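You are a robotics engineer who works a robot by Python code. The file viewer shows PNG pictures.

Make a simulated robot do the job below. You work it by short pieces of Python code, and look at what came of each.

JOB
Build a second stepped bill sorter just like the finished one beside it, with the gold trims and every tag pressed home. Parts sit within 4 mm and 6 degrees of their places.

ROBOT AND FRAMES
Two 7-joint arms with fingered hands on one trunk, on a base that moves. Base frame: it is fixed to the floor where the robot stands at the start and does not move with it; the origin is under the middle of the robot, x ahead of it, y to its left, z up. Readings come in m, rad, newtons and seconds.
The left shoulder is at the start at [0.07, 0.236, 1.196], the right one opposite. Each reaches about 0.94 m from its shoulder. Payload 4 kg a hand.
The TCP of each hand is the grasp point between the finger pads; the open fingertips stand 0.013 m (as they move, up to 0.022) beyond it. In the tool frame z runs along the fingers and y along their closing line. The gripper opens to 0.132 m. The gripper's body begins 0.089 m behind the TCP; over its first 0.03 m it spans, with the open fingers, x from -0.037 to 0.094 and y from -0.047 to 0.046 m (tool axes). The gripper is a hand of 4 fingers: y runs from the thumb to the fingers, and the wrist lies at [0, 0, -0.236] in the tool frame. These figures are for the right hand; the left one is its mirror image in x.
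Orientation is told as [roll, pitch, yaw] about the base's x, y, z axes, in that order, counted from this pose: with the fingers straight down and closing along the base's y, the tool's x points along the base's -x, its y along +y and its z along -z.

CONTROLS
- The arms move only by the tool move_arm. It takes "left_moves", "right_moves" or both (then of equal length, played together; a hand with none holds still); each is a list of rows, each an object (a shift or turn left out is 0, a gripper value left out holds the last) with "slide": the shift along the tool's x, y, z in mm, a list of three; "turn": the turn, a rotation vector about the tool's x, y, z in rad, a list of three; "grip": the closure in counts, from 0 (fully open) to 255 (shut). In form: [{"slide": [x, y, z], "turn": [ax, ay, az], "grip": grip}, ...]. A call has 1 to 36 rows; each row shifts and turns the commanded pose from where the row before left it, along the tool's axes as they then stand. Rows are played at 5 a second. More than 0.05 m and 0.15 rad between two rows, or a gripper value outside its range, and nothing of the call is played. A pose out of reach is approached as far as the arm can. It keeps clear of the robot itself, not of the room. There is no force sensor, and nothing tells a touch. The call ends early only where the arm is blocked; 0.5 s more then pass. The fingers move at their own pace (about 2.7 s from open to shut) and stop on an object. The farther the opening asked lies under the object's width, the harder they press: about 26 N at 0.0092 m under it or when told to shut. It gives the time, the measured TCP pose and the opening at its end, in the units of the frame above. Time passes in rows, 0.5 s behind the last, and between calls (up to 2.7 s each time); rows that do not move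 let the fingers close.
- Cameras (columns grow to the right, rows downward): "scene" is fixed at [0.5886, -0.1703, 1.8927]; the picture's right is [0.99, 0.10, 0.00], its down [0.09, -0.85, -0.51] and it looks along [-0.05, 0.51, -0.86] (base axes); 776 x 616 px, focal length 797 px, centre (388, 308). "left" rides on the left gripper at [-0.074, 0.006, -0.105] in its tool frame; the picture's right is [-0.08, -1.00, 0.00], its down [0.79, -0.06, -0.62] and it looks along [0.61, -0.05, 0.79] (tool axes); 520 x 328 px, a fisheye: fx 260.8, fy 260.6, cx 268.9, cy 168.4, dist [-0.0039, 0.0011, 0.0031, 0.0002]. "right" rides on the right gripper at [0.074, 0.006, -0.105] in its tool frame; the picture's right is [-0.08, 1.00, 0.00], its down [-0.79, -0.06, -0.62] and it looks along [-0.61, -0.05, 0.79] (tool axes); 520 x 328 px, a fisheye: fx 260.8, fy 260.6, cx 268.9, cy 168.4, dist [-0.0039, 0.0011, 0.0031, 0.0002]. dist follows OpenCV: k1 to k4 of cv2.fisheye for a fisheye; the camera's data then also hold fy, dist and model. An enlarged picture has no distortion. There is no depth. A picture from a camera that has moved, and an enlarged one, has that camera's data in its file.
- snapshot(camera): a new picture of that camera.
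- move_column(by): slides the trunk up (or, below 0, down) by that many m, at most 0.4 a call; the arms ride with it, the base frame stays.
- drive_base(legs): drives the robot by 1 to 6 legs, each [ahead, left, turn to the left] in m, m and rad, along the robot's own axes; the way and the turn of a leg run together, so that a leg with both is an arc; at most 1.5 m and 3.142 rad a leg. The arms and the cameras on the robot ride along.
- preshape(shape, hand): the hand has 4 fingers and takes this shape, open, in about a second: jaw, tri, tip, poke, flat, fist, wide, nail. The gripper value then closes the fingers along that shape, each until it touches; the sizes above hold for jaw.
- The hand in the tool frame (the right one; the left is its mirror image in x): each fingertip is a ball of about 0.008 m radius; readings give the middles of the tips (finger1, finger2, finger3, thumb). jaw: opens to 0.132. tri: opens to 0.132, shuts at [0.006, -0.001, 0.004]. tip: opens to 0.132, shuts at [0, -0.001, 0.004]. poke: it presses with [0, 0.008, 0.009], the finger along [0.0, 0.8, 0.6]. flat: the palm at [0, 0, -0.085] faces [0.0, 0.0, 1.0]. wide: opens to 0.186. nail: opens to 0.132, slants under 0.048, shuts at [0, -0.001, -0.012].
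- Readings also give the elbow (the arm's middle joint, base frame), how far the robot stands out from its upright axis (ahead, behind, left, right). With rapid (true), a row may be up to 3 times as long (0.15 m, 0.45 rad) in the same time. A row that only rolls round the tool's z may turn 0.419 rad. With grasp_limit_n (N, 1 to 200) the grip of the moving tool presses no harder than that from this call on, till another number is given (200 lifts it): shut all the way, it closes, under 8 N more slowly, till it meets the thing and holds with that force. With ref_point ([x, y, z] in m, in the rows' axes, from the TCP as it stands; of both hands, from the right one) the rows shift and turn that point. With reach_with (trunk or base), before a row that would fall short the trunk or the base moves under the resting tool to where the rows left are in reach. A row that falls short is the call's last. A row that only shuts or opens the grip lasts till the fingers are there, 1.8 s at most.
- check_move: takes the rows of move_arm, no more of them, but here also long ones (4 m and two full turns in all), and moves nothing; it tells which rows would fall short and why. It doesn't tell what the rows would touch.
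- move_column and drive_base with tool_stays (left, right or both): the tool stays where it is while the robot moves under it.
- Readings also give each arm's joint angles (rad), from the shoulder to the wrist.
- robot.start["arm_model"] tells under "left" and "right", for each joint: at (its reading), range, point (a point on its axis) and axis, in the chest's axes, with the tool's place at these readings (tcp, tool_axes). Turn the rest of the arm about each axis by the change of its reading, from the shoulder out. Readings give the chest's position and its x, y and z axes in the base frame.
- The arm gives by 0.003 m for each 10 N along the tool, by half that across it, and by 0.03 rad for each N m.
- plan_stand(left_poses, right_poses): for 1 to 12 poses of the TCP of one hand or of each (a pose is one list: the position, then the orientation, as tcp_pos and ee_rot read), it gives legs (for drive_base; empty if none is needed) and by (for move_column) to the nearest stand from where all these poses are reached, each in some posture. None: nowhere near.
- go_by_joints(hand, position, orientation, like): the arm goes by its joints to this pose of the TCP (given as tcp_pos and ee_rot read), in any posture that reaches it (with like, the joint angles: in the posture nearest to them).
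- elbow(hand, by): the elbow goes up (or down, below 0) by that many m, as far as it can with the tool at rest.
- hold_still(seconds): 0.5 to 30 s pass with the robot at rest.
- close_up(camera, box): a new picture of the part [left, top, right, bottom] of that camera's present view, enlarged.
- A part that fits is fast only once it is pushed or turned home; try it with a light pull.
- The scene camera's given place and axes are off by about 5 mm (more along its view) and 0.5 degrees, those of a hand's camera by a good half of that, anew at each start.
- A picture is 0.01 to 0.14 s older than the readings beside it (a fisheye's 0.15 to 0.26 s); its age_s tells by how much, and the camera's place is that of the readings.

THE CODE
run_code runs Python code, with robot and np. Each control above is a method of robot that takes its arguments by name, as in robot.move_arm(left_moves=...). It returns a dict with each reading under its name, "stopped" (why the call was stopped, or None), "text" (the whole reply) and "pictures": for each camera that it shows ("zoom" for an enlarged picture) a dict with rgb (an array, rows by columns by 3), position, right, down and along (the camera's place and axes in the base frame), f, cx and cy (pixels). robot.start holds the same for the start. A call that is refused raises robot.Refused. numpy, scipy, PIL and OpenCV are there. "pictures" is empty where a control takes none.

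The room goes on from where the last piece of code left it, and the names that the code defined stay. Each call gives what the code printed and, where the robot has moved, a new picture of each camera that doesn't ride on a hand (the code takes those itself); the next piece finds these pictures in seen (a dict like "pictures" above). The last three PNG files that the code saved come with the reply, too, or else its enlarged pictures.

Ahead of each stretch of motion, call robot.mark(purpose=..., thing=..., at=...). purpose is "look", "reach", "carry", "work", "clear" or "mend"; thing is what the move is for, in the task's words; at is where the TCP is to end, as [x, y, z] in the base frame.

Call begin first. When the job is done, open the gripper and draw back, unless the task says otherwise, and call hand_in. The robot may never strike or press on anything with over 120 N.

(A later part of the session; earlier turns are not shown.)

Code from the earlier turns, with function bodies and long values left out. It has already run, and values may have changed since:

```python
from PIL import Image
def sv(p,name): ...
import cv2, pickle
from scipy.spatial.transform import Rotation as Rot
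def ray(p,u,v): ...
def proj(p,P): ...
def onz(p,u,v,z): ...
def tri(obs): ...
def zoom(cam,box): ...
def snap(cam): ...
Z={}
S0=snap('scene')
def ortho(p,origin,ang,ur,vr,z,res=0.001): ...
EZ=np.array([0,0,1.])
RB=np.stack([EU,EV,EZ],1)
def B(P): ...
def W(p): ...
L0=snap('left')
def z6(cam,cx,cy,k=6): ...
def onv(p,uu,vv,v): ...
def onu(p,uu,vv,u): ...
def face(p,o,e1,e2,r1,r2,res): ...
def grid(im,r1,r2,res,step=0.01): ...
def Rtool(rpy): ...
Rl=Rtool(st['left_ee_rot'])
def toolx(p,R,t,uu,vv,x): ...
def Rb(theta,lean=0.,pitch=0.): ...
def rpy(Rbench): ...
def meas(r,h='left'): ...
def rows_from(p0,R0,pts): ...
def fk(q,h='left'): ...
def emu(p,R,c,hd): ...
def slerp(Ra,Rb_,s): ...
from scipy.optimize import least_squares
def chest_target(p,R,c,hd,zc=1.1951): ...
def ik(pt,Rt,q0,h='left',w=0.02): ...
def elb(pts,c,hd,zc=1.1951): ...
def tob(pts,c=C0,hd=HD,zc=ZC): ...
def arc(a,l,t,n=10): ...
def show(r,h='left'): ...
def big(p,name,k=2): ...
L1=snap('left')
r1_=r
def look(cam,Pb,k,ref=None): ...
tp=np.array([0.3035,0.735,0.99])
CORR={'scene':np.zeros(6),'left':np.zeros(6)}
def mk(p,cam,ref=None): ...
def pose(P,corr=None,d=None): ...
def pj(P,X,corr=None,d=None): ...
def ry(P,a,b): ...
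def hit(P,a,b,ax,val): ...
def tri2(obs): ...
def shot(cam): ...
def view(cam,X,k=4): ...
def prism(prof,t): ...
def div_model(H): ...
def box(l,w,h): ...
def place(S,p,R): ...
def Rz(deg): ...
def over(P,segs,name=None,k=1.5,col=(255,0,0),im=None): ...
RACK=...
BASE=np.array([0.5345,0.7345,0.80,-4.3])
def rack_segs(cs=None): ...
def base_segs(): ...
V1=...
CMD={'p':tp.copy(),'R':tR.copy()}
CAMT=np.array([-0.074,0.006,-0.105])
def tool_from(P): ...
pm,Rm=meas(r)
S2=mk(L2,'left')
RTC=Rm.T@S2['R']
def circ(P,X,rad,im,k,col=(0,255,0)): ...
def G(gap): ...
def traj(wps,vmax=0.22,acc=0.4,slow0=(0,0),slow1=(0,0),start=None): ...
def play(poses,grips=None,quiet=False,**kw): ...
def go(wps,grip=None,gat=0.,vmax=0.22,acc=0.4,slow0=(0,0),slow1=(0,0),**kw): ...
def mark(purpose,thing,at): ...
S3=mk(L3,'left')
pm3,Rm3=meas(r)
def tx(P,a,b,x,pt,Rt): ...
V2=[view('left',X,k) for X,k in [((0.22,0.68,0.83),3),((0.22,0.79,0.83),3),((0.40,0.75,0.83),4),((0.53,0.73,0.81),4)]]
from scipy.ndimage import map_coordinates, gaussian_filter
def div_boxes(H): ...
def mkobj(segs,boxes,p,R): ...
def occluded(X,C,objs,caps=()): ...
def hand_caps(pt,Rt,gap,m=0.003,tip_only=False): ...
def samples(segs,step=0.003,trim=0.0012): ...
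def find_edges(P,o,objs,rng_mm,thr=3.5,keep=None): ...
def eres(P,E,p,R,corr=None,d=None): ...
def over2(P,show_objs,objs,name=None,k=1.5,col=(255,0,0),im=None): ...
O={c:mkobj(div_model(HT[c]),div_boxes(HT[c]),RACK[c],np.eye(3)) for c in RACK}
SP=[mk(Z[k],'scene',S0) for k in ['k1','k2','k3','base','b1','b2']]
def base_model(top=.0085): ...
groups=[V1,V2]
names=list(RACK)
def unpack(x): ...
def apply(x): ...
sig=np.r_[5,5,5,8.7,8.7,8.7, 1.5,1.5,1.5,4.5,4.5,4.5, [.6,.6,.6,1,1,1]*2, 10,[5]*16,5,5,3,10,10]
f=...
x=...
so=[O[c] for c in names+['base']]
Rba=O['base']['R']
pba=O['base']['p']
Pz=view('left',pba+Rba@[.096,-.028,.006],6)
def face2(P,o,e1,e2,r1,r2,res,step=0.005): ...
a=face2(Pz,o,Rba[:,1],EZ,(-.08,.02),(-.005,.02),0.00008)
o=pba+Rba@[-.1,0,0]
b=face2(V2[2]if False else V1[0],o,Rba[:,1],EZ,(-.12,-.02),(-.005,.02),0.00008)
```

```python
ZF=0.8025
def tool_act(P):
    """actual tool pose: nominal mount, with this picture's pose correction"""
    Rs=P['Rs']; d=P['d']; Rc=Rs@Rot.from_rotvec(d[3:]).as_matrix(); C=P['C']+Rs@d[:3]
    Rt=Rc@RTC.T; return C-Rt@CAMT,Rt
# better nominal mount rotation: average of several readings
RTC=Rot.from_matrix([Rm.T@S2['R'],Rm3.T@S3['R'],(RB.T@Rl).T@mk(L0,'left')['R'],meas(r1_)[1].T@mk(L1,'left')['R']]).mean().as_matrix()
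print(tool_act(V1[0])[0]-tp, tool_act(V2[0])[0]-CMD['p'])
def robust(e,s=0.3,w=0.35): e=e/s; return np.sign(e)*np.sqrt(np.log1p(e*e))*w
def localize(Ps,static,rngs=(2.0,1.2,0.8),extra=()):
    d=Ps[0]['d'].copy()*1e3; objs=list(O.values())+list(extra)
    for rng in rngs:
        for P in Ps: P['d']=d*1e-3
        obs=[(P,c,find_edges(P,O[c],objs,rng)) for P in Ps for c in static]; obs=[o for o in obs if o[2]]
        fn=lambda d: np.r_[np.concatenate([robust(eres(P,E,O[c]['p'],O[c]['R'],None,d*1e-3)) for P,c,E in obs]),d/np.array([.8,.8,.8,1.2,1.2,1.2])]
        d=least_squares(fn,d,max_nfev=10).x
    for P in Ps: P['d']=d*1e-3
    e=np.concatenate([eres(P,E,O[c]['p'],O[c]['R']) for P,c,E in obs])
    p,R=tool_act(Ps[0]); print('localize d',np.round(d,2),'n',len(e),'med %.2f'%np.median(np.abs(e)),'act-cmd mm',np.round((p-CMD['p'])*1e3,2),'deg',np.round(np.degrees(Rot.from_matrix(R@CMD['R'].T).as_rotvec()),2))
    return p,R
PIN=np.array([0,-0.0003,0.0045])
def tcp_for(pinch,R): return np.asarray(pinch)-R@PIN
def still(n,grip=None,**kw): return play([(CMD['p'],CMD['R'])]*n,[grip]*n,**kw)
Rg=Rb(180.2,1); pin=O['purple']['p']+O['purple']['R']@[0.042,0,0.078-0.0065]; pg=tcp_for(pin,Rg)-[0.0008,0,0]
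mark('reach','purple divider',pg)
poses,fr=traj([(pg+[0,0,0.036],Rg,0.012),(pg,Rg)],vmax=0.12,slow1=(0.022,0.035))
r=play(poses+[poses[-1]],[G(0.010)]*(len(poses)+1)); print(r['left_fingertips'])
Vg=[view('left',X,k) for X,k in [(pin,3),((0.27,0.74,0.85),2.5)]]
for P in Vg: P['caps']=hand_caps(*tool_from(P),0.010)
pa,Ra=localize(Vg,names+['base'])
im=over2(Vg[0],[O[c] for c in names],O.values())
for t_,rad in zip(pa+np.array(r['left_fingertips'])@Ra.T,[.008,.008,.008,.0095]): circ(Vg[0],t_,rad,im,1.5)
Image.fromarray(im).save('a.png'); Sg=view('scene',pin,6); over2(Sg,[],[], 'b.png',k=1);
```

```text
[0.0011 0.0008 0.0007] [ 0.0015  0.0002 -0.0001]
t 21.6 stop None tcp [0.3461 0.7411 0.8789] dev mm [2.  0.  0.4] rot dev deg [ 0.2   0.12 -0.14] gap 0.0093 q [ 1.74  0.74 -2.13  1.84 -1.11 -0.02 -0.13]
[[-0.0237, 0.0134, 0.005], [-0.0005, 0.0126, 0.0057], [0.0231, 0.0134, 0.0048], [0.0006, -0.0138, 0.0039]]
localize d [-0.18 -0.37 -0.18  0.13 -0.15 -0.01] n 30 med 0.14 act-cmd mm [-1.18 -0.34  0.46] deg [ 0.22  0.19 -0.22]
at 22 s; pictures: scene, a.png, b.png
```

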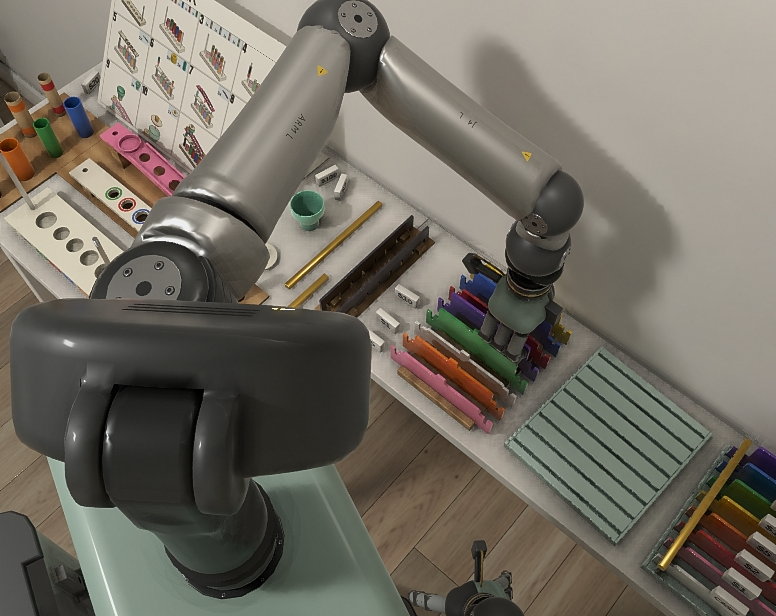

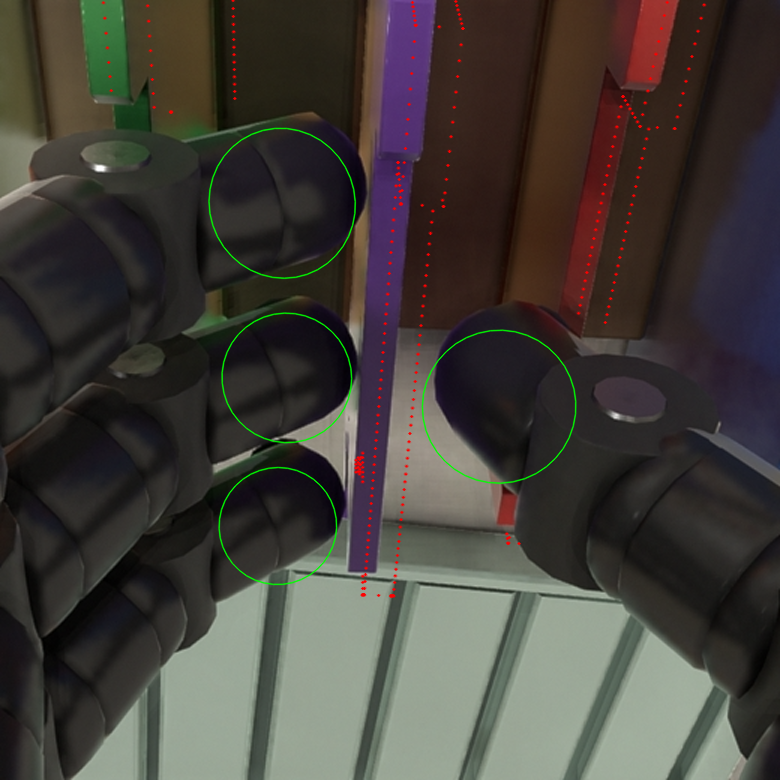

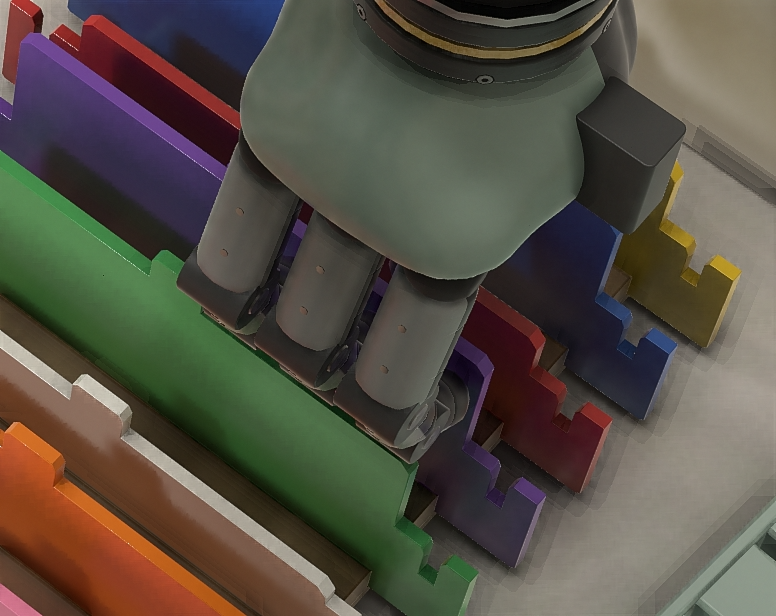

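```python
def vis_pts(P,o,objs,keep=None):
    Xl,Dl=o.get('smp') or samples(o['segs']); X=Xl@o['R'].T+o['p']; D=Dl@o['R'].T; C,R=pose(P)
    q=pj(P,X); t=pj(P,X+D*1e-3)-q; tl=np.linalg.norm(t,axis=1); t/=np.maximum(tl,1e-9)[:,None]; n=np.stack([-t[:,1],t[:,0]],1)
    ppm=P['f']/np.linalg.norm(X-C,axis=1)/1000; h,w=P['rgb'].shape[:2]
    ok=(q[:,0]>12)&(q[:,0]<w-12)&(q[:,1]>12)&(q[:,1]<h-12)&((X-C)@R[:,2]>0.02)&(tl>0.3*ppm)
    if keep is not None: ok&=keep(Xl)
    if ok.any(): ok[ok]=~occluded(X[ok],C,objs,P.get('caps',()))
    return X[ok],n[ok],Xl[ok]
def grads(P):
    if 'gx' not in P:
        I=np.sqrt(P['rgb'].astype(np.float32)/255+0.02)*255
        P['gx']=gaussian_filter(I,(1.6,1.6,0),order=(0,1,0)); P['gy']=gaussian_filter(I,(1.6,1.6,0),order=(1,0,0))
    return P['gx'],P['gy']
def escore(P,X,n):
    gx,gy=grads(P); q=np.round(pj(P,X)).astype(int); h,w=gx.shape[:2]
    a=np.clip(q[...,0],0,w-1); b=np.clip(q[...,1],0,h-1)
    g=np.linalg.norm(gx[b,a]*n[:,0,None]+gy[b,a]*n[:,1,None],axis=-1)
    return np.sqrt(np.minimum(g,25)).sum(-1)
def coarse(Ps,objs_fit,objs,rng=4.,step=0.5):
    """translation of the objects (bench axes, m) that fits best"""
    a=np.arange(-rng,rng+.01,step)*1e-3; T_=np.stack(np.meshgrid(a,a,a),-1).reshape(-1,3); sc=np.zeros(len(T_))
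    for P in Ps:
        L=[vis_pts(P,o,objs) for o in objs_fit]; X=np.concatenate([l[0] for l in L]); n=np.concatenate([l[1] for l in L])
        if len(X)==0: continue
        if len(X)>350: i=np.random.default_rng(0).choice(len(X),350,replace=False); X,n=X[i],n[i]
        for k in range(0,len(T_),600): sc[k:k+600]+=escore(P,X[None]+T_[k:k+600,None],n)
    return T_[sc.argmax()],sc.max()/np.median(sc)
def localize(Ps,static,rngs=(1.0,0.7,0.5),extra=(),quiet=False):
    objs=list(O.values())+list(extra); Rs=Ps[0]['Rs']
    d=np.r_[Rs.T@(CMD['p']+OFF+CMD['R']@CAMT-Ps[0]['C']),np.zeros(3)]
    for P in Ps: P['d']=d
    t,qual=coarse(Ps,[O[c] for c in static],objs); d=d*1e3; d[:3]-=Rs.T@t*1e3
    for rng in rngs:
        for P in Ps: P['d']=d*1e-3
        obs=[(P,c,find_edges(P,O[c],objs,rng)) for P in Ps for c in static]; obs=[o for o in obs if o[2]]
        fn=lambda d: np.r_[np.concatenate([robust(eres(P,E,O[c]['p'],O[c]['R'],None,d*1e-3)) for P,c,E in obs]),d/np.array([2,2,2,1.5,1.5,1.5])]
        d=least_squares(fn,d,max_nfev=10).x
    for P in Ps: P['d']=d*1e-3
    e=np.concatenate([eres(P,E,O[c]['p'],O[c]['R']) for P,c,E in obs])
    p,R=tool_act(Ps[0]); print('localize q %.2f'%qual,'d',np.round(d,2),'n',len(e),'med %.2f'%np.median(np.abs(e)),'act-cmd mm',np.round((p-CMD['p'])*1e3,2),'deg',np.round(np.degrees(Rot.from_matrix(R@CMD['R'].T).as_rotvec()),2))
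    return p,R
OFF=np.array([0.001,0.0003,0])
for o in O.values():
    if len(o['segs']): o['smp']=samples(o['segs'],0.003)
pa,Ra=localize(Vg,names+['base'])
im=over2(Vg[0],[O[c] for c in names+['base']],O.values())
for t_,rad in zip(pa+np.array(r['left_fingertips'])@Ra.T,[.008,.008,.008,.0095]): circ(Vg[0],t_,rad,im,1.5)
Image.fromarray(im).save('a.png'); over2(Vg[1],[O[c] for c in names],O.values(),'b.png');
```

```text
localize q 2.48 d [ 2.03  2.91  0.93 -0.32 -0.35  0.61] n 348 med 0.07 act-cmd mm [1.95 2.07 1.68] deg [ 0.24  0.17 -0.26]
at 22 s; pictures: a.png, b.png
```

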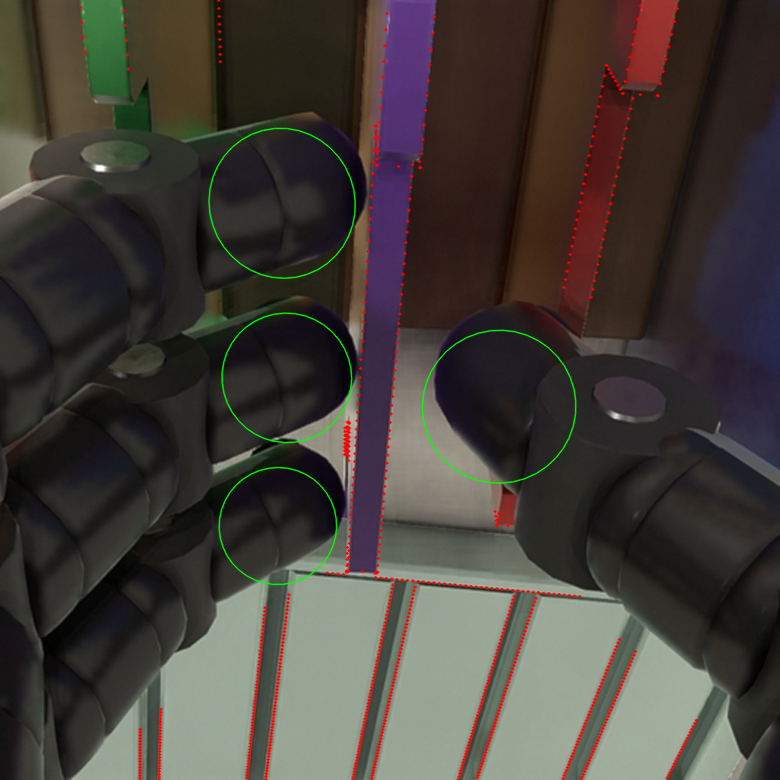

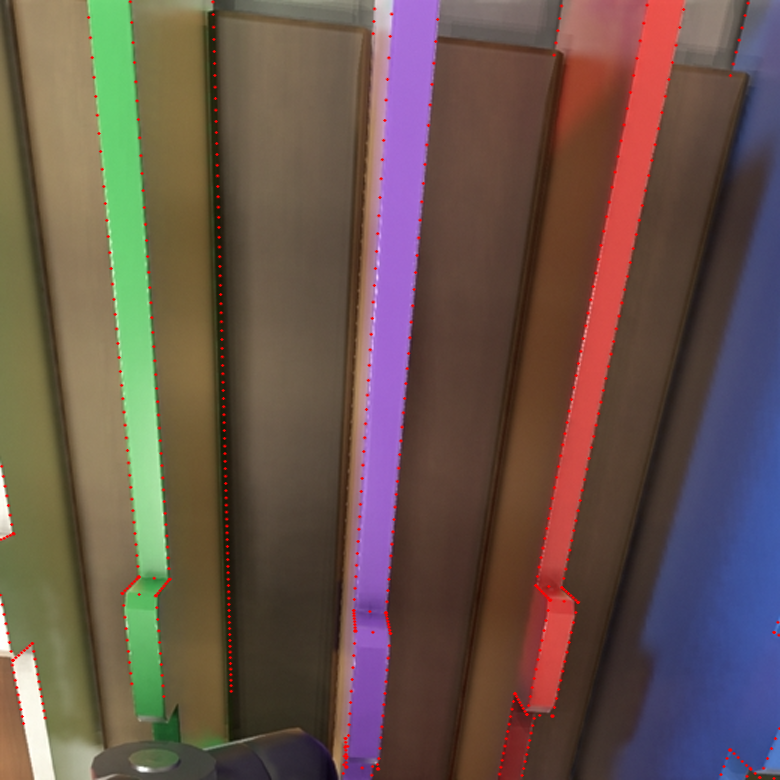

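```python
p1=CMD['p']+[-0.001,-0.0017,-0.0015]
r=play([(p1,CMD['R']),(p1,CMD['R']),(p1,CMD['R'])],[None,255,255],grasp_limit_n=8); print(r['left_fingertips'])
mark('carry','purple divider',[0.581,0.826,0.881])
r=go([(p1+[0,0,0.032],None)],vmax=0.06,slow0=(0.012,0.03)); print(r['left_fingertips'])
def fit_obj(c,Ps,rngs=(1.5,1.0,0.6),crs=4,prior=(3,3,3,60,30,30),pivot=None,keep=None,objs=None):
    o=O[c]; objs=objs or list(O.values()); pivot=np.zeros(3) if pivot is None else np.array(pivot)
    if crs:
        t,qual=coarse(Ps,[o],objs,crs); o['p']=o['p']+t
    p0,R0=o['p'].copy(),o['R'].copy(); c0=p0+R0@pivot; y=np.zeros(6)
    def ps(y):
        R=R0@Rot.from_rotvec(y[3:]*1e-3).as_matrix(); return c0+y[:3]*1e-3-R@pivot,R
    for rng in rngs:
        obs=[(P,find_edges(P,o,objs,rng,keep=keep)) for P in Ps]; obs=[a for a in obs if a[1]]
        y=least_squares(lambda y: np.r_[np.concatenate([robust(eres(P,E,*ps(y))) for P,E in obs]),y/np.array(prior)],y,max_nfev=12).x
        o['p'],o['R']=ps(y)
    print('fit',c,o['p'],'rot deg xyz',np.round(Rot.from_matrix(o['R']).as_euler('xyz',degrees=True),2),[(len(E['q']),round(float(np.median(np.abs(eres(P,E,o['p'],o['R'])))),2)) for P,E in obs])
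O['purple']['p']=O['purple']['p']+[0,0,0.032]
Vh=[view('left',X,k) for X,k in [(CMD['p'],2.5),((0.25,0.74,0.85),1.6)]]
for P in Vh: P['caps']=hand_caps(*tool_from(P),0.004)
pa,Ra=localize(Vh,[c for c in names if c!='purple']+['base'])
Sh=view('scene',O['purple']['p']+[0,0,0.04],4); Sh['caps']=hand_caps(pa,Ra,0.004,0.006)
over2(Vh[0],[O['purple']],O.values(),'a.png'); over2(Vh[1],[O['purple']],O.values(),'b.png'); over2(Sh,[O['purple']],O.values(),'c.png');
```

```text
t 23.2 stop None tcp [0.3442 0.7388 0.8771] dev mm [ 1.1 -0.6  0.1] rot dev deg [ 0.2   0.12 -0.14] gap 0.0006 q [ 1.74  0.74 -2.13  1.85 -1.1  -0.02 -0.13]
[[-0.023, 0.0078, 0.0045], [-0.0007, 0.008, 0.0056], [0.0227, 0.0084, 0.005], [-0.0002, -0.009, 0.0029]]
t 24.6 stop None tcp [0.3429 0.7396 0.9102] dev mm [-0.1  0.2  1.2] rot dev deg [ 0.2   0.   -0.14] gap 0.0 q [ 1.79  0.77 -2.1   1.89 -1.16  0.02 -0.12]
[[-0.023, 0.0078, 0.0045], [-0.0007, 0.008, 0.0056], [0.0227, 0.0084, 0.005], [-0.0002, -0.009, 0.0029]]
localize q 1.81 d [ 0.02  0.17  1.78 -0.64  1.5   0.09] n 1025 med 0.12 act-cmd mm [0.5  0.91 0.14] deg [ 0.31  0.07 -0.22]
at 25 s; pictures: scene, a.png, b.png, c.png
```

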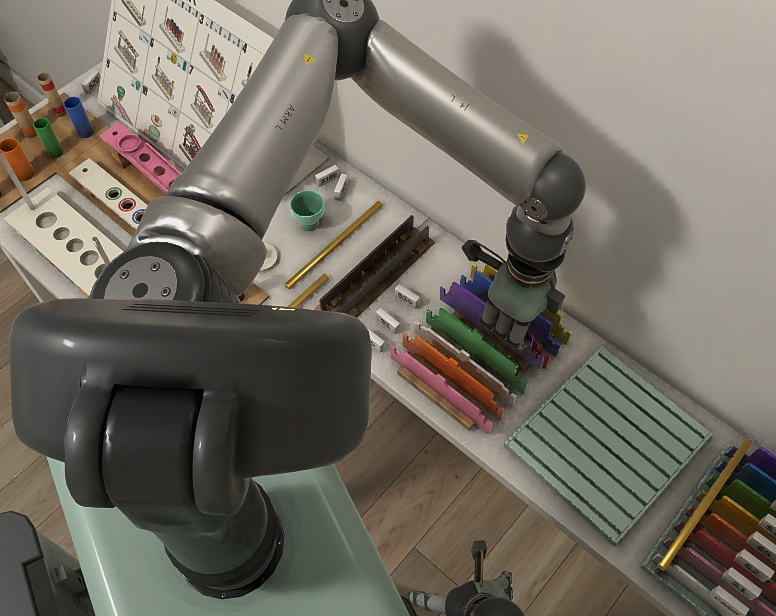

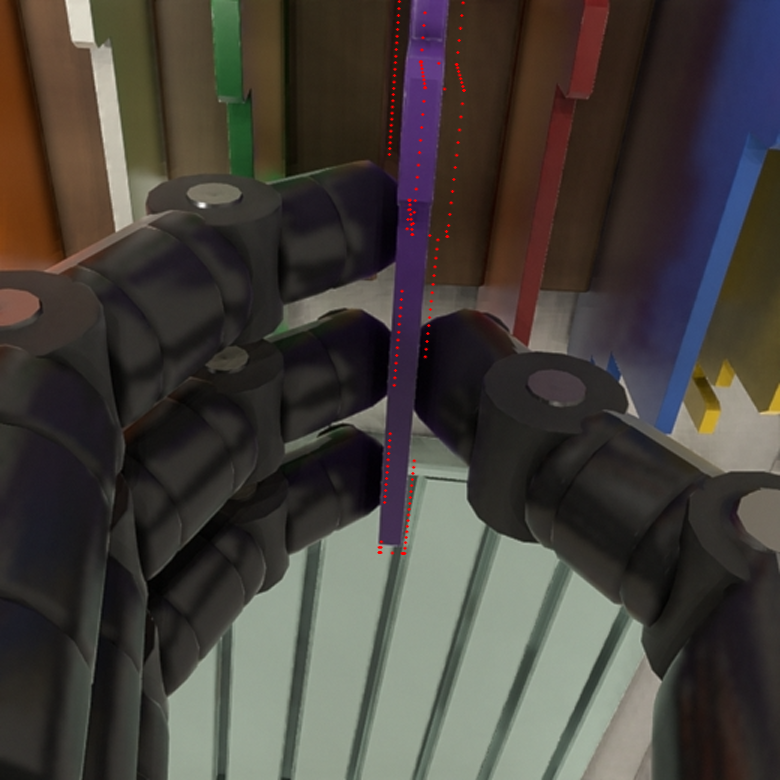

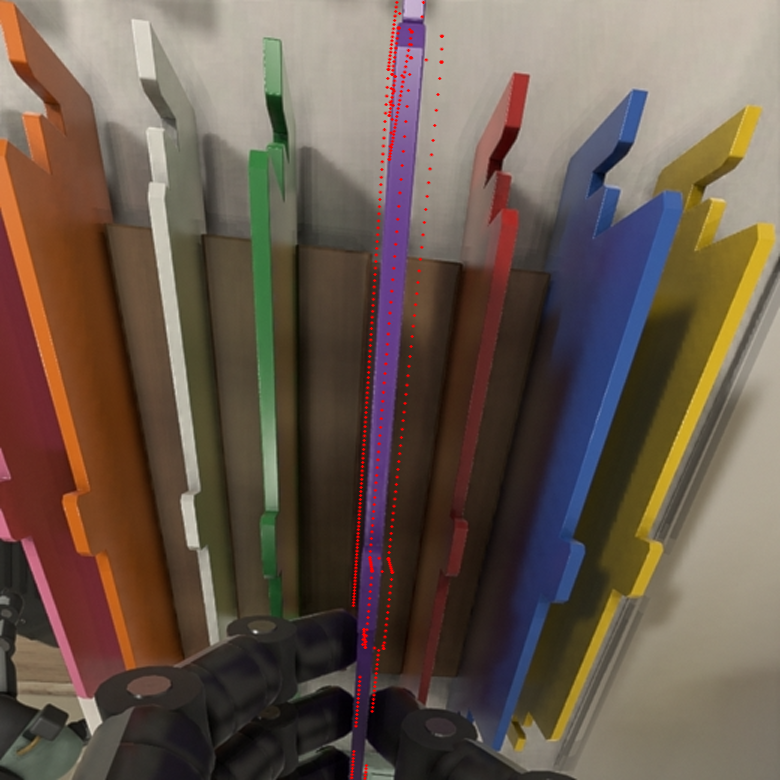

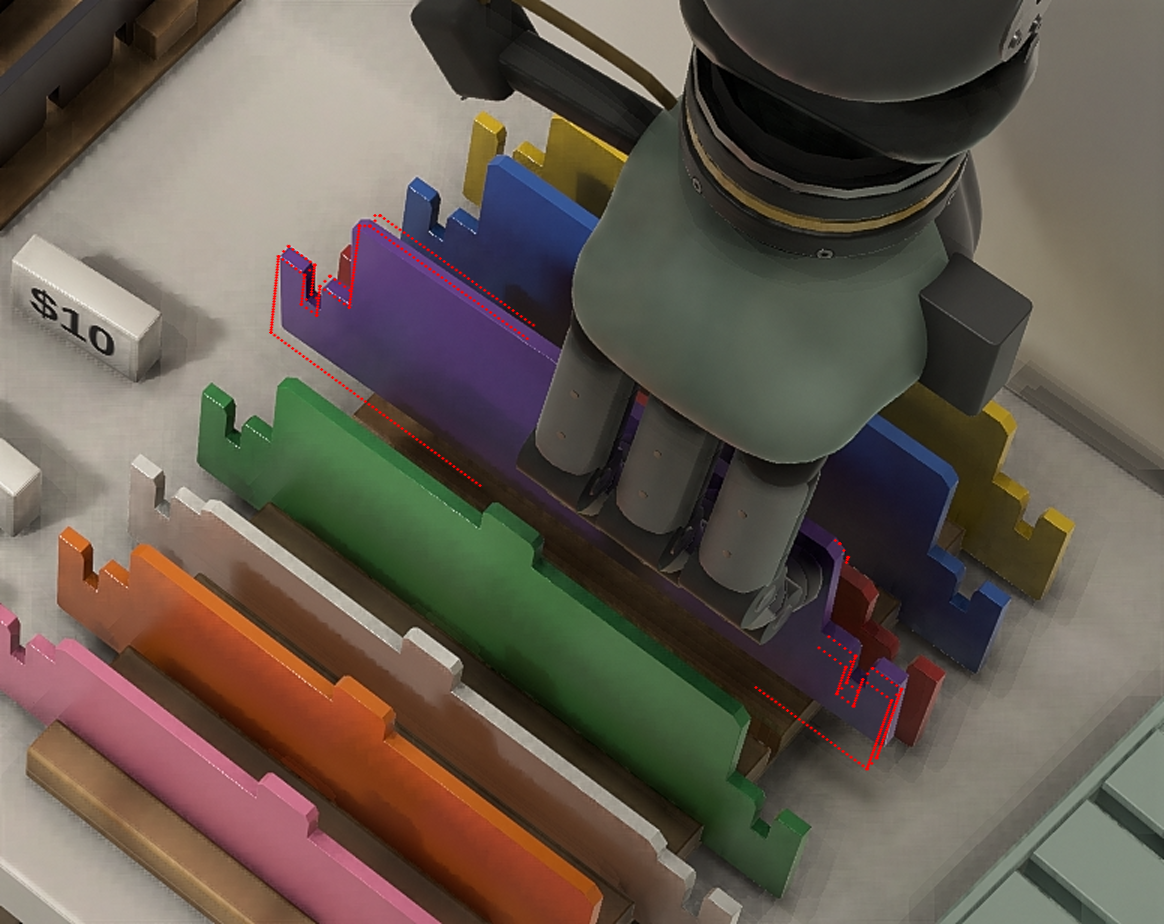

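```python
def coarse_held(c,Ps,pivot,leans=np.arange(-6,6.1,1.),yaws=(-1,-.5,0,.5,1),rng=2.0):
    """search lean/yaw about the pivot and a small shift"""
    o=O[c]; objs=list(O.values()); c0=o['p']+o['R']@pivot; R0=o['R'].copy(); best=(-1,)
    a=np.arange(-rng,rng+.01,0.5)*1e-3; T_=np.stack(np.meshgrid(a[::2],a,a),-1).reshape(-1,3)
    L=[]
    for P in Ps:
        X,n,Xl=vis_pts(P,o,objs)
        if len(X)>160: i=np.random.default_rng(0).choice(len(X),160,replace=False); n,Xl=n[i],Xl[i]
        if len(Xl): L.append((P,n,Xl))
    for le in leans:
        for yw in yaws:
            R=R0@Rot.from_euler('xz',[le,yw],degrees=True).as_matrix(); p=c0-R@pivot
            sc=sum(escore(P,(Xl@R.T+p)[None]+T_[:,None],n) for P,n,Xl in L)
            if sc.max()>best[0]: best=(sc.max(),p+T_[sc.argmax()],R,le,yw)
    o['p'],o['R']=best[1],best[2]
piv=np.array([0.042,0,0.0715])
O['purple']['p']=O['purple']['p']+[0,-0.0013,0]
coarse_held('purple',Vh+[Sh],piv,leans=np.arange(0,9.1,1))
fit_obj('purple',Vh+[Sh],rngs=(1.0,0.7,0.5),crs=0,pivot=piv)
def inhand(c,pa,Ra):
    o=O[c]; o['hp']=Ra.T@(o['p']-pa); o['hR']=Ra.T@o['R']
    print('pinch in part',np.round(o['R'].T@(pa+Ra@PIN-o['p'])*1e3,1),'rel rot',np.round(Rot.from_matrix(o['R']@(Ra@Rb(180).T).T).as_euler('xyz',degrees=True),2))
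inhand('purple',pa,Ra)
over2(Vh[1],[O['purple']],O.values(),'b.png'); over2(Sh,[O['purple']],O.values(),'c.png')
Lh=shot('left'); Lh['d']=Vh[0]['d']; Image.fromarray(Lh['rgb']).resize((1040,656),Image.LANCZOS).save('a.png')
```

```text
fit purple [0.3032 0.746  0.8356] rot deg xyz [ 4.44 -1.07  0.8 ] [(60, 0.1), (90, 0.1), (146, 0.09)]
pinch in part [41.5 -0.5 68.4] rel rot [ 3.13 -1.13  0.82]
at 25 s; pictures: b.png, c.png, a.png
```

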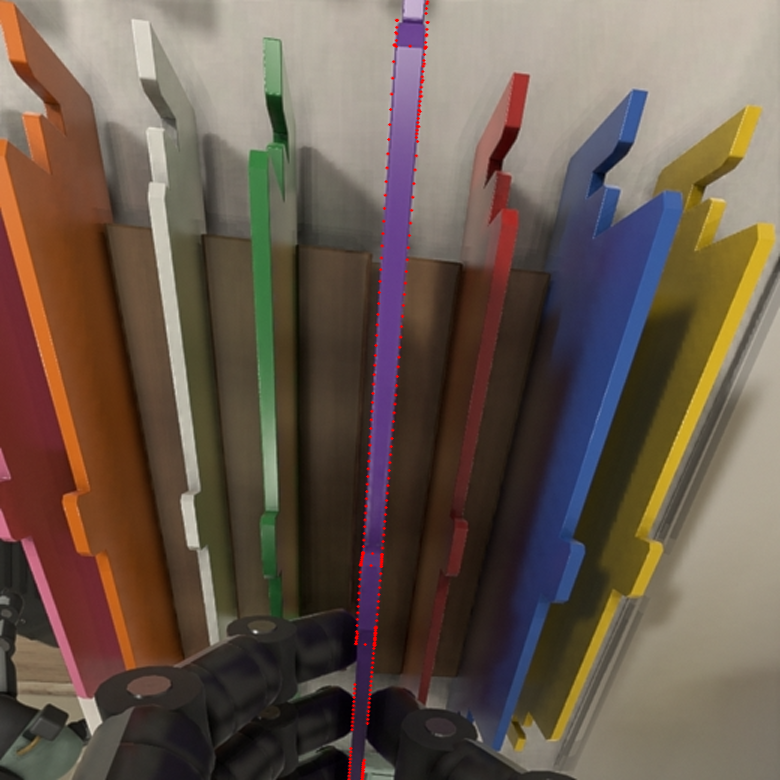

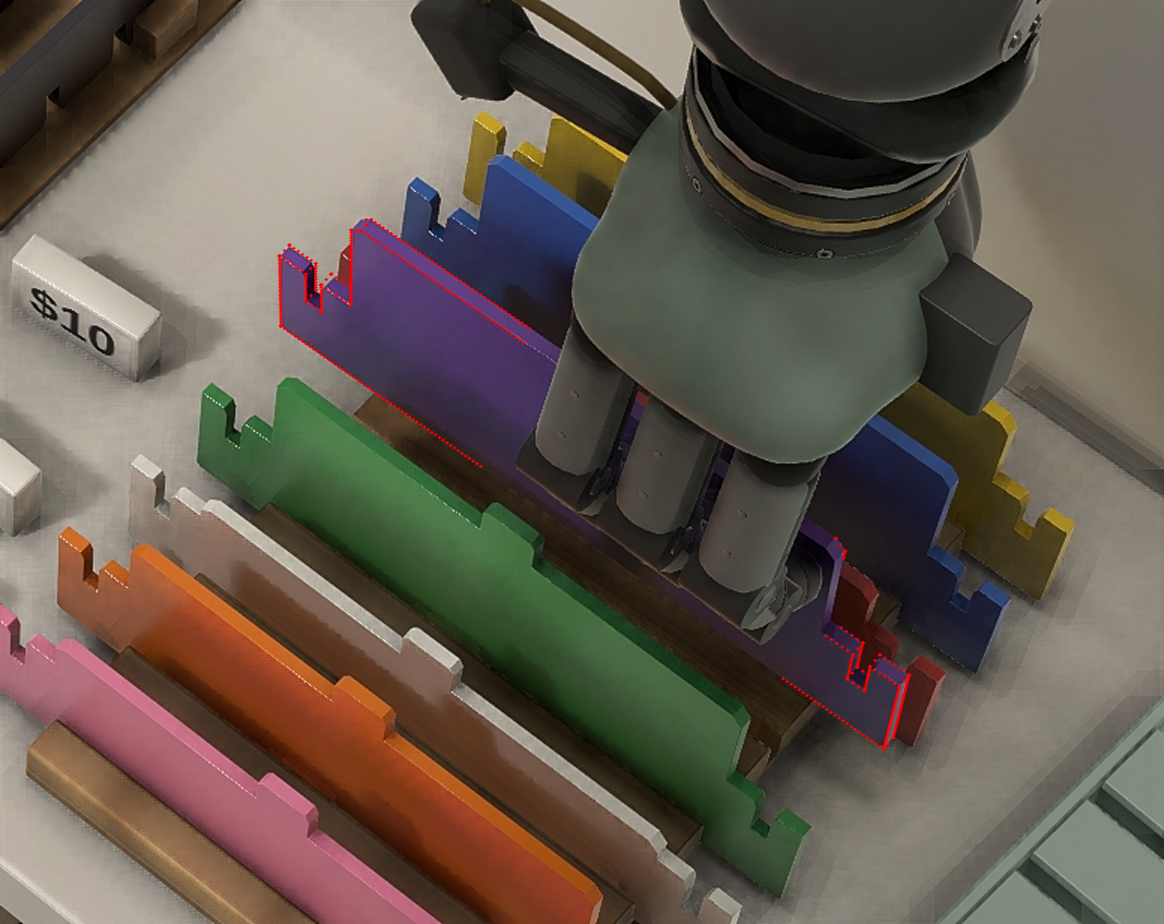

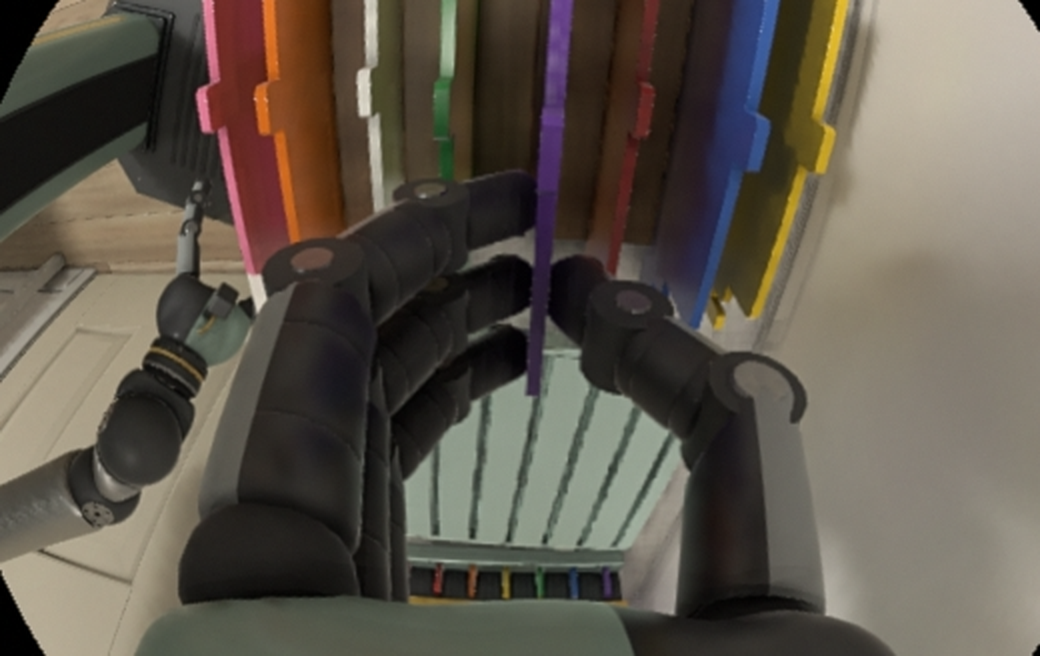

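```python
for nm,uv,x_ in [('f dip',(214.5,94.5),-.0315),('f pip',(155.5,129.5),-.0325),('t dip',(316,150.5),-.0095),('t pip',(381,190),-.0105),('t pip outer',(403,198),-.0105),('t prox outer',(410,290),-.003)]:
    print(nm,tx(Lh,*uv,x_,pa,Ra))
def slot(i): return O['base']['p']*[1,1,0]+O['base']['R']@[0,(i-3.5)*.028,0]+[0,0,ZF]
print(slot(7))
def hand_for(c,p,R):
    o=O[c]; Rh=R@o['hR'].T; return p-Rh@o['hp'],Rh
def Rx(d): return Rot.from_euler('x',d,degrees=True).as_matrix()
THUMB=[(np.array([0,-.0445,-.0375]),.0108),(np.array([0,-.03,-.085]),.012),(np.array([0,-.023,-.0075]),.010),(np.array([0,-.006,-.11]),.04)]
def wallgap(p,R,wall=0.874): return min(wall-((p+R@a)[1]+r_) for a,r_ in THUMB)
for phi in (4,6,8,10,12):
    p,R=hand_for('purple',slot(7)+[0,0,0.008],O['base']['R']@Rx(phi)); print(phi,p,round(wallgap(p,R)*1e3,1))
for lam in (8,12,14,16,18,20):
    Rp=O['base']['R']@Rx(2.5); pin=slot(7)+Rp@[.0415,0,.0684]; R=O['base']['R']@Rb(180,lam); p=tcp_for(pin,R); print('lam',lam,p,round(wallgap(p,R)*1e3,1))
```

```text
f dip [-0.0315  0.0252 -0.0027]
f pip [-0.0325  0.039  -0.0354]
t dip [-0.0095 -0.021  -0.0076]
t pip [-0.0105 -0.0442 -0.0337]
t pip outer [-0.0105 -0.053  -0.0381]
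t prox outer [-0.003  -0.0461 -0.0742]
[0.5401 0.8319 0.8025]
4 [0.5812 0.8232 0.8832] -3.7
6 [0.581  0.8207 0.883 ] 0.2
8 [0.5808 0.8182 0.8827] 4.1
10 [0.5806 0.8157 0.8822] 8.1
12 [0.5804 0.8132 0.8817] 12.1
lam 8 [0.5812 0.8249 0.8752] -0.5
lam 12 [0.5812 0.8246 0.8752] 2.9
lam 14 [0.5812 0.8245 0.8751] 4.7
lam 16 [0.5811 0.8243 0.8751] 6.5
lam 18 [0.5811 0.8242 0.875 ] 8.4
lam 20 [0.5811 0.824  0.875 ] 10.3
at 25 s; pictures: none, as the robot has not moved
```

```python
ph,Rh=hand_for('purple',slot(7)+[0,0,0.0155],O['base']['R']@Rx(8.5)); ph=ph-[0.001,0.001,0.0005]
mark('carry','purple divider',ph-[0,0,0.013])
poses,fr=traj([((0.45,0.741,0.922),slerp(CMD['R'],Rh,0.15),0.04),((0.54,0.742,0.922),slerp(CMD['R'],Rh,0.4),0.03),(ph+[0,-0.004,0.015],Rh,0.012),(ph,Rh)],vmax=0.18,slow1=(0.02,0.05))
r=play(poses+[poses[-1]])
def measure_held(c,static,piv,gap=0.004,views=None,scene_k=4,search=True,show=True):
    o=O[c]; pe=CMD['p']+OFF; o['p']=pe+CMD['R']@o['hp']; o['R']=CMD['R']@o['hR']
    V=[view('left',X,k) for X,k in (views or [(CMD['p']+CMD['R']@[0.01,0,0.0],2.2),(CMD['p']+CMD['R']@[-0.074,0,0.05],1.7)])]
    for P in V: P['caps']=hand_caps(*tool_from(P),gap,0.002)
    pa,Ra=localize(V,static)
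    o['p']=pa+Ra@o['hp']; o['R']=Ra@o['hR']
    S=view('scene',o['p']+[0,0,0.02],scene_k); S['caps']=hand_caps(pa,Ra,gap,0.004)
    if search: coarse_held(c,V+[S],piv,leans=np.arange(-3,3.1,1),rng=1.5)
    fit_obj(c,V+[S],rngs=(1.0,0.7,0.5),crs=0,pivot=piv); inhand(c,pa,Ra)
    if show:
        so=[o]+[O[s] for s in static]
        over2(V[0],so,O.values(),'a.png'); over2(V[1],so,O.values(),'b.png'); over2(S,so,O.values(),'c.png')
    return pa,Ra,V,S
def ends(c,i):
    o=O[c]; 
    for s in (-1,1): print('  end',s,'in slot frame mm',np.round(O['base']['R'].T@(o['p']+o['R']@[s*.095,0,0]-slot(i))*1e3-[s*95,0,0],2))
pa,Ra,V,S=measure_held('purple',['base'],piv); ends('purple',7); print('wall',wallgap(pa,Ra))
```

```text
t 28.3 stop None tcp [0.5811 0.8161 0.8901] dev mm [ 1.4 -0.5  0.5] rot dev deg [-0.1  -0.14 -0.15] gap 0.0 q [ 1.65  0.02 -2.12  1.   -1.13  0.26 -0.25]
localize q 1.84 d [ 2.38  0.96  0.15 -0.13  0.12  0.11] n 136 med 0.06 act-cmd mm [1.59 1.35 0.69] deg [-0.12 -0.21 -0.07]
fit purple [0.5407 0.832  0.8153] rot deg xyz [ 7.77 -0.59 -4.78] [(63, 0.1), (75, 0.1), (149, 0.11)]
pinch in part [42.3 -0.4 70.7] rel rot [ 2.38 -1.76  0.2 ]
  end -1 in slot frame mm [ 0.65  1.13 11.87]
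  end 1 in slot frame mm [ 0.62 -0.76 13.81]
wall 0.004659230071739295
at 28 s; pictures: scene, a.png, b.png, c.png
```

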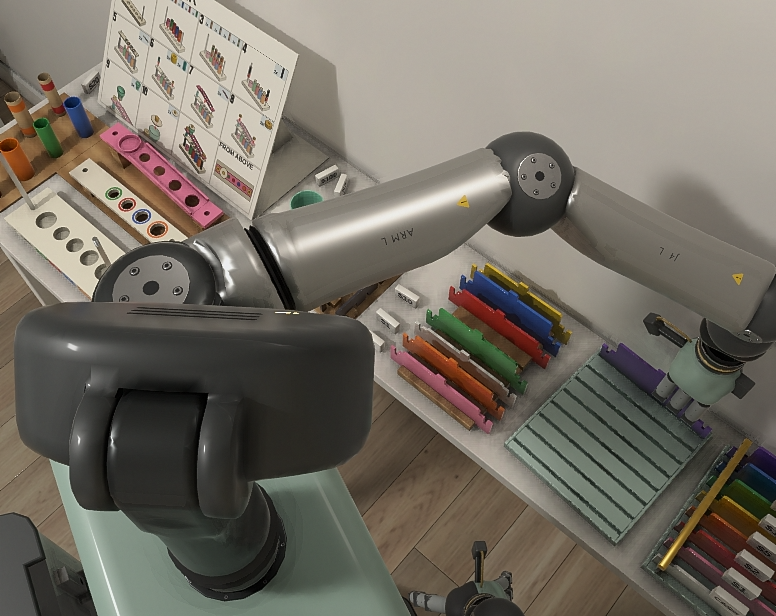

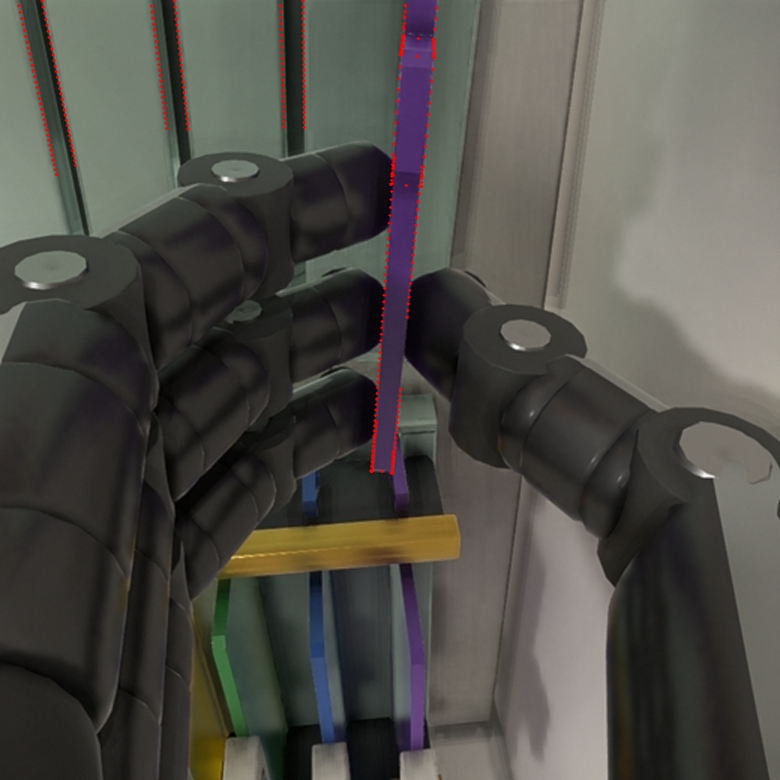

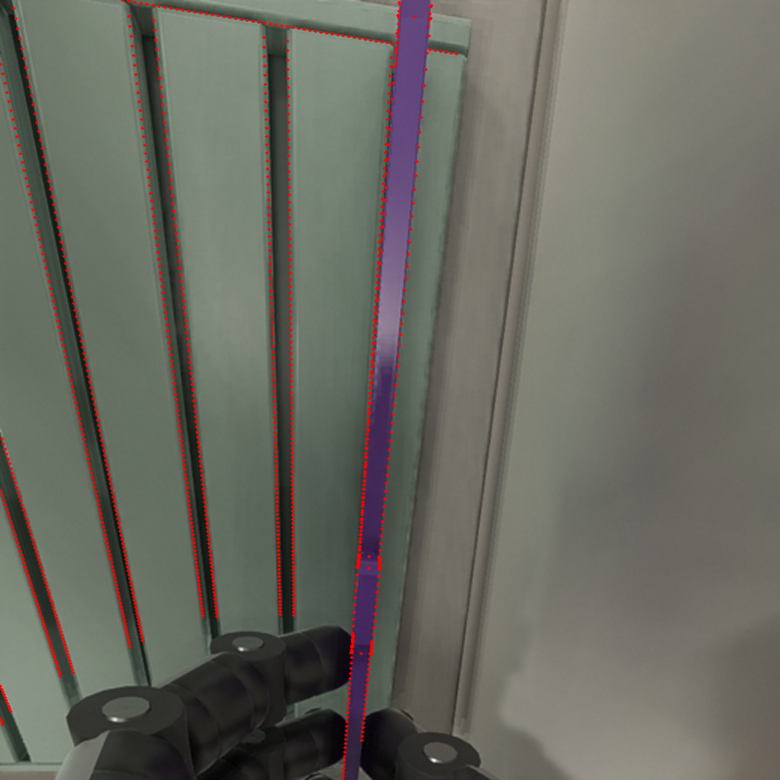

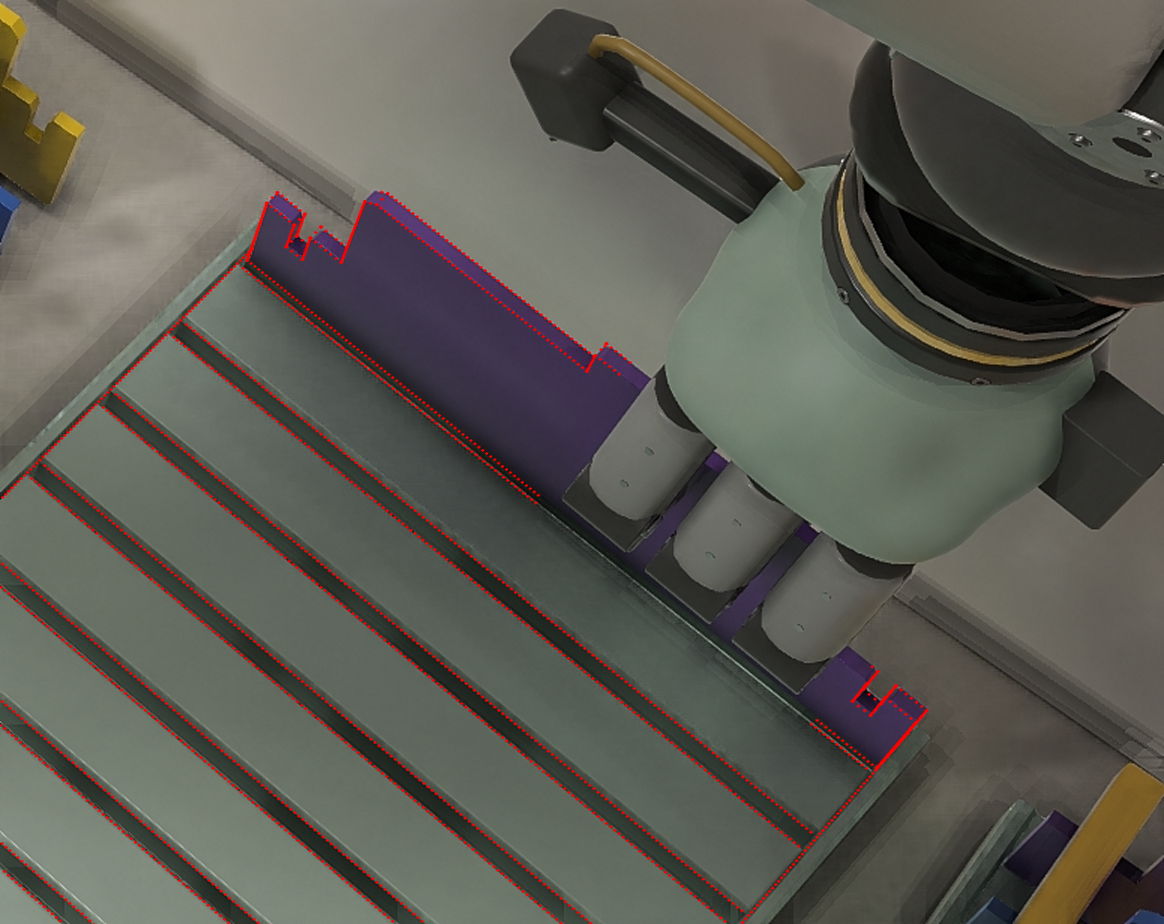

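```python
def cmd_for(p,R,pa,Ra,c0=None):
    c0=c0 or (CMD['p'],CMD['R']); return c0[0]+(p-pa),R@Ra.T@c0[1]
Rba=O['base']['R']; sl=slot(7); pp=np.array([.0423,0,.0707])
poses=[]
p,R=hand_for('purple',sl+[0,0,0.0128],Rba@Rx(7.8)); poses+=[cmd_for(p,R,pa,Ra)]*2
for h,phi in [(0.0108,7.7),(0.0085,7.4),(0.0062,7.0)]:
    p,R=hand_for('purple',sl+[0,0,h],Rba@Rx(phi)); poses.append(cmd_for(p,R,pa,Ra))
R1=R; 
for s in (0.2,0.45,0.7,0.9,1.0):
    phi=7.0+(2.5-7.0)*s; h=0.0062+(0.002-0.0062)*s**1.5
    pin=sl+[0,0,h]+Rba@Rx(phi)@pp; R=Rba@Rx(9.0*s)@Rba.T@R1; p=tcp_for(pin,R)
    print(round(wallgap(p,R)*1e3,1),end=' '); poses.append(cmd_for(p,R,pa,Ra))
mark('carry','purple divider',poses[-1][0])
r=play(poses+[poses[-1]])
o=O['purple']; o['hR']=R.T@Rba@Rx(2.5); o['hp']=R.T@(sl+[0,0,0.002]-p)
OFF=np.array([0.0015,0.0012,0.0006])
pa,Ra,V,S=measure_held('purple',['base'],piv); ends('purple',7); print('wall',wallgap(pa,Ra))
```

```text
2.8 3.3 3.8 4.3 4.5 t 30.6 stop None tcp [0.5814 0.8226 0.8791] dev mm [ 0.9 -0.4  0.4] rot dev deg [-0.3  -0.1  -0.11] gap 0.0 q [ 1.65  0.04 -2.13  1.12 -1.09  0.07 -0.15]
localize q 1.76 d [2.79 0.1  0.19 0.   0.36 0.02] n 105 med 0.15 act-cmd mm [0.5  1.07 1.78] deg [-0.26  0.01 -0.17]
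fit purple [0.5395 0.8327 0.8038] rot deg xyz [ 1.65  0.41 -4.18] [(43, 0.06), (62, 0.05), (139, 0.09)]
pinch in part [41.3 -2.2 72.8] rel rot [-11.74  -0.44   0.39]
  end -1 in slot frame mm [-0.59  0.77  1.97]
  end 1 in slot frame mm [-0.63  0.88  0.57]
wall 0.00466782281562983
at 31 s; pictures: scene, a.png, b.png, c.png
```

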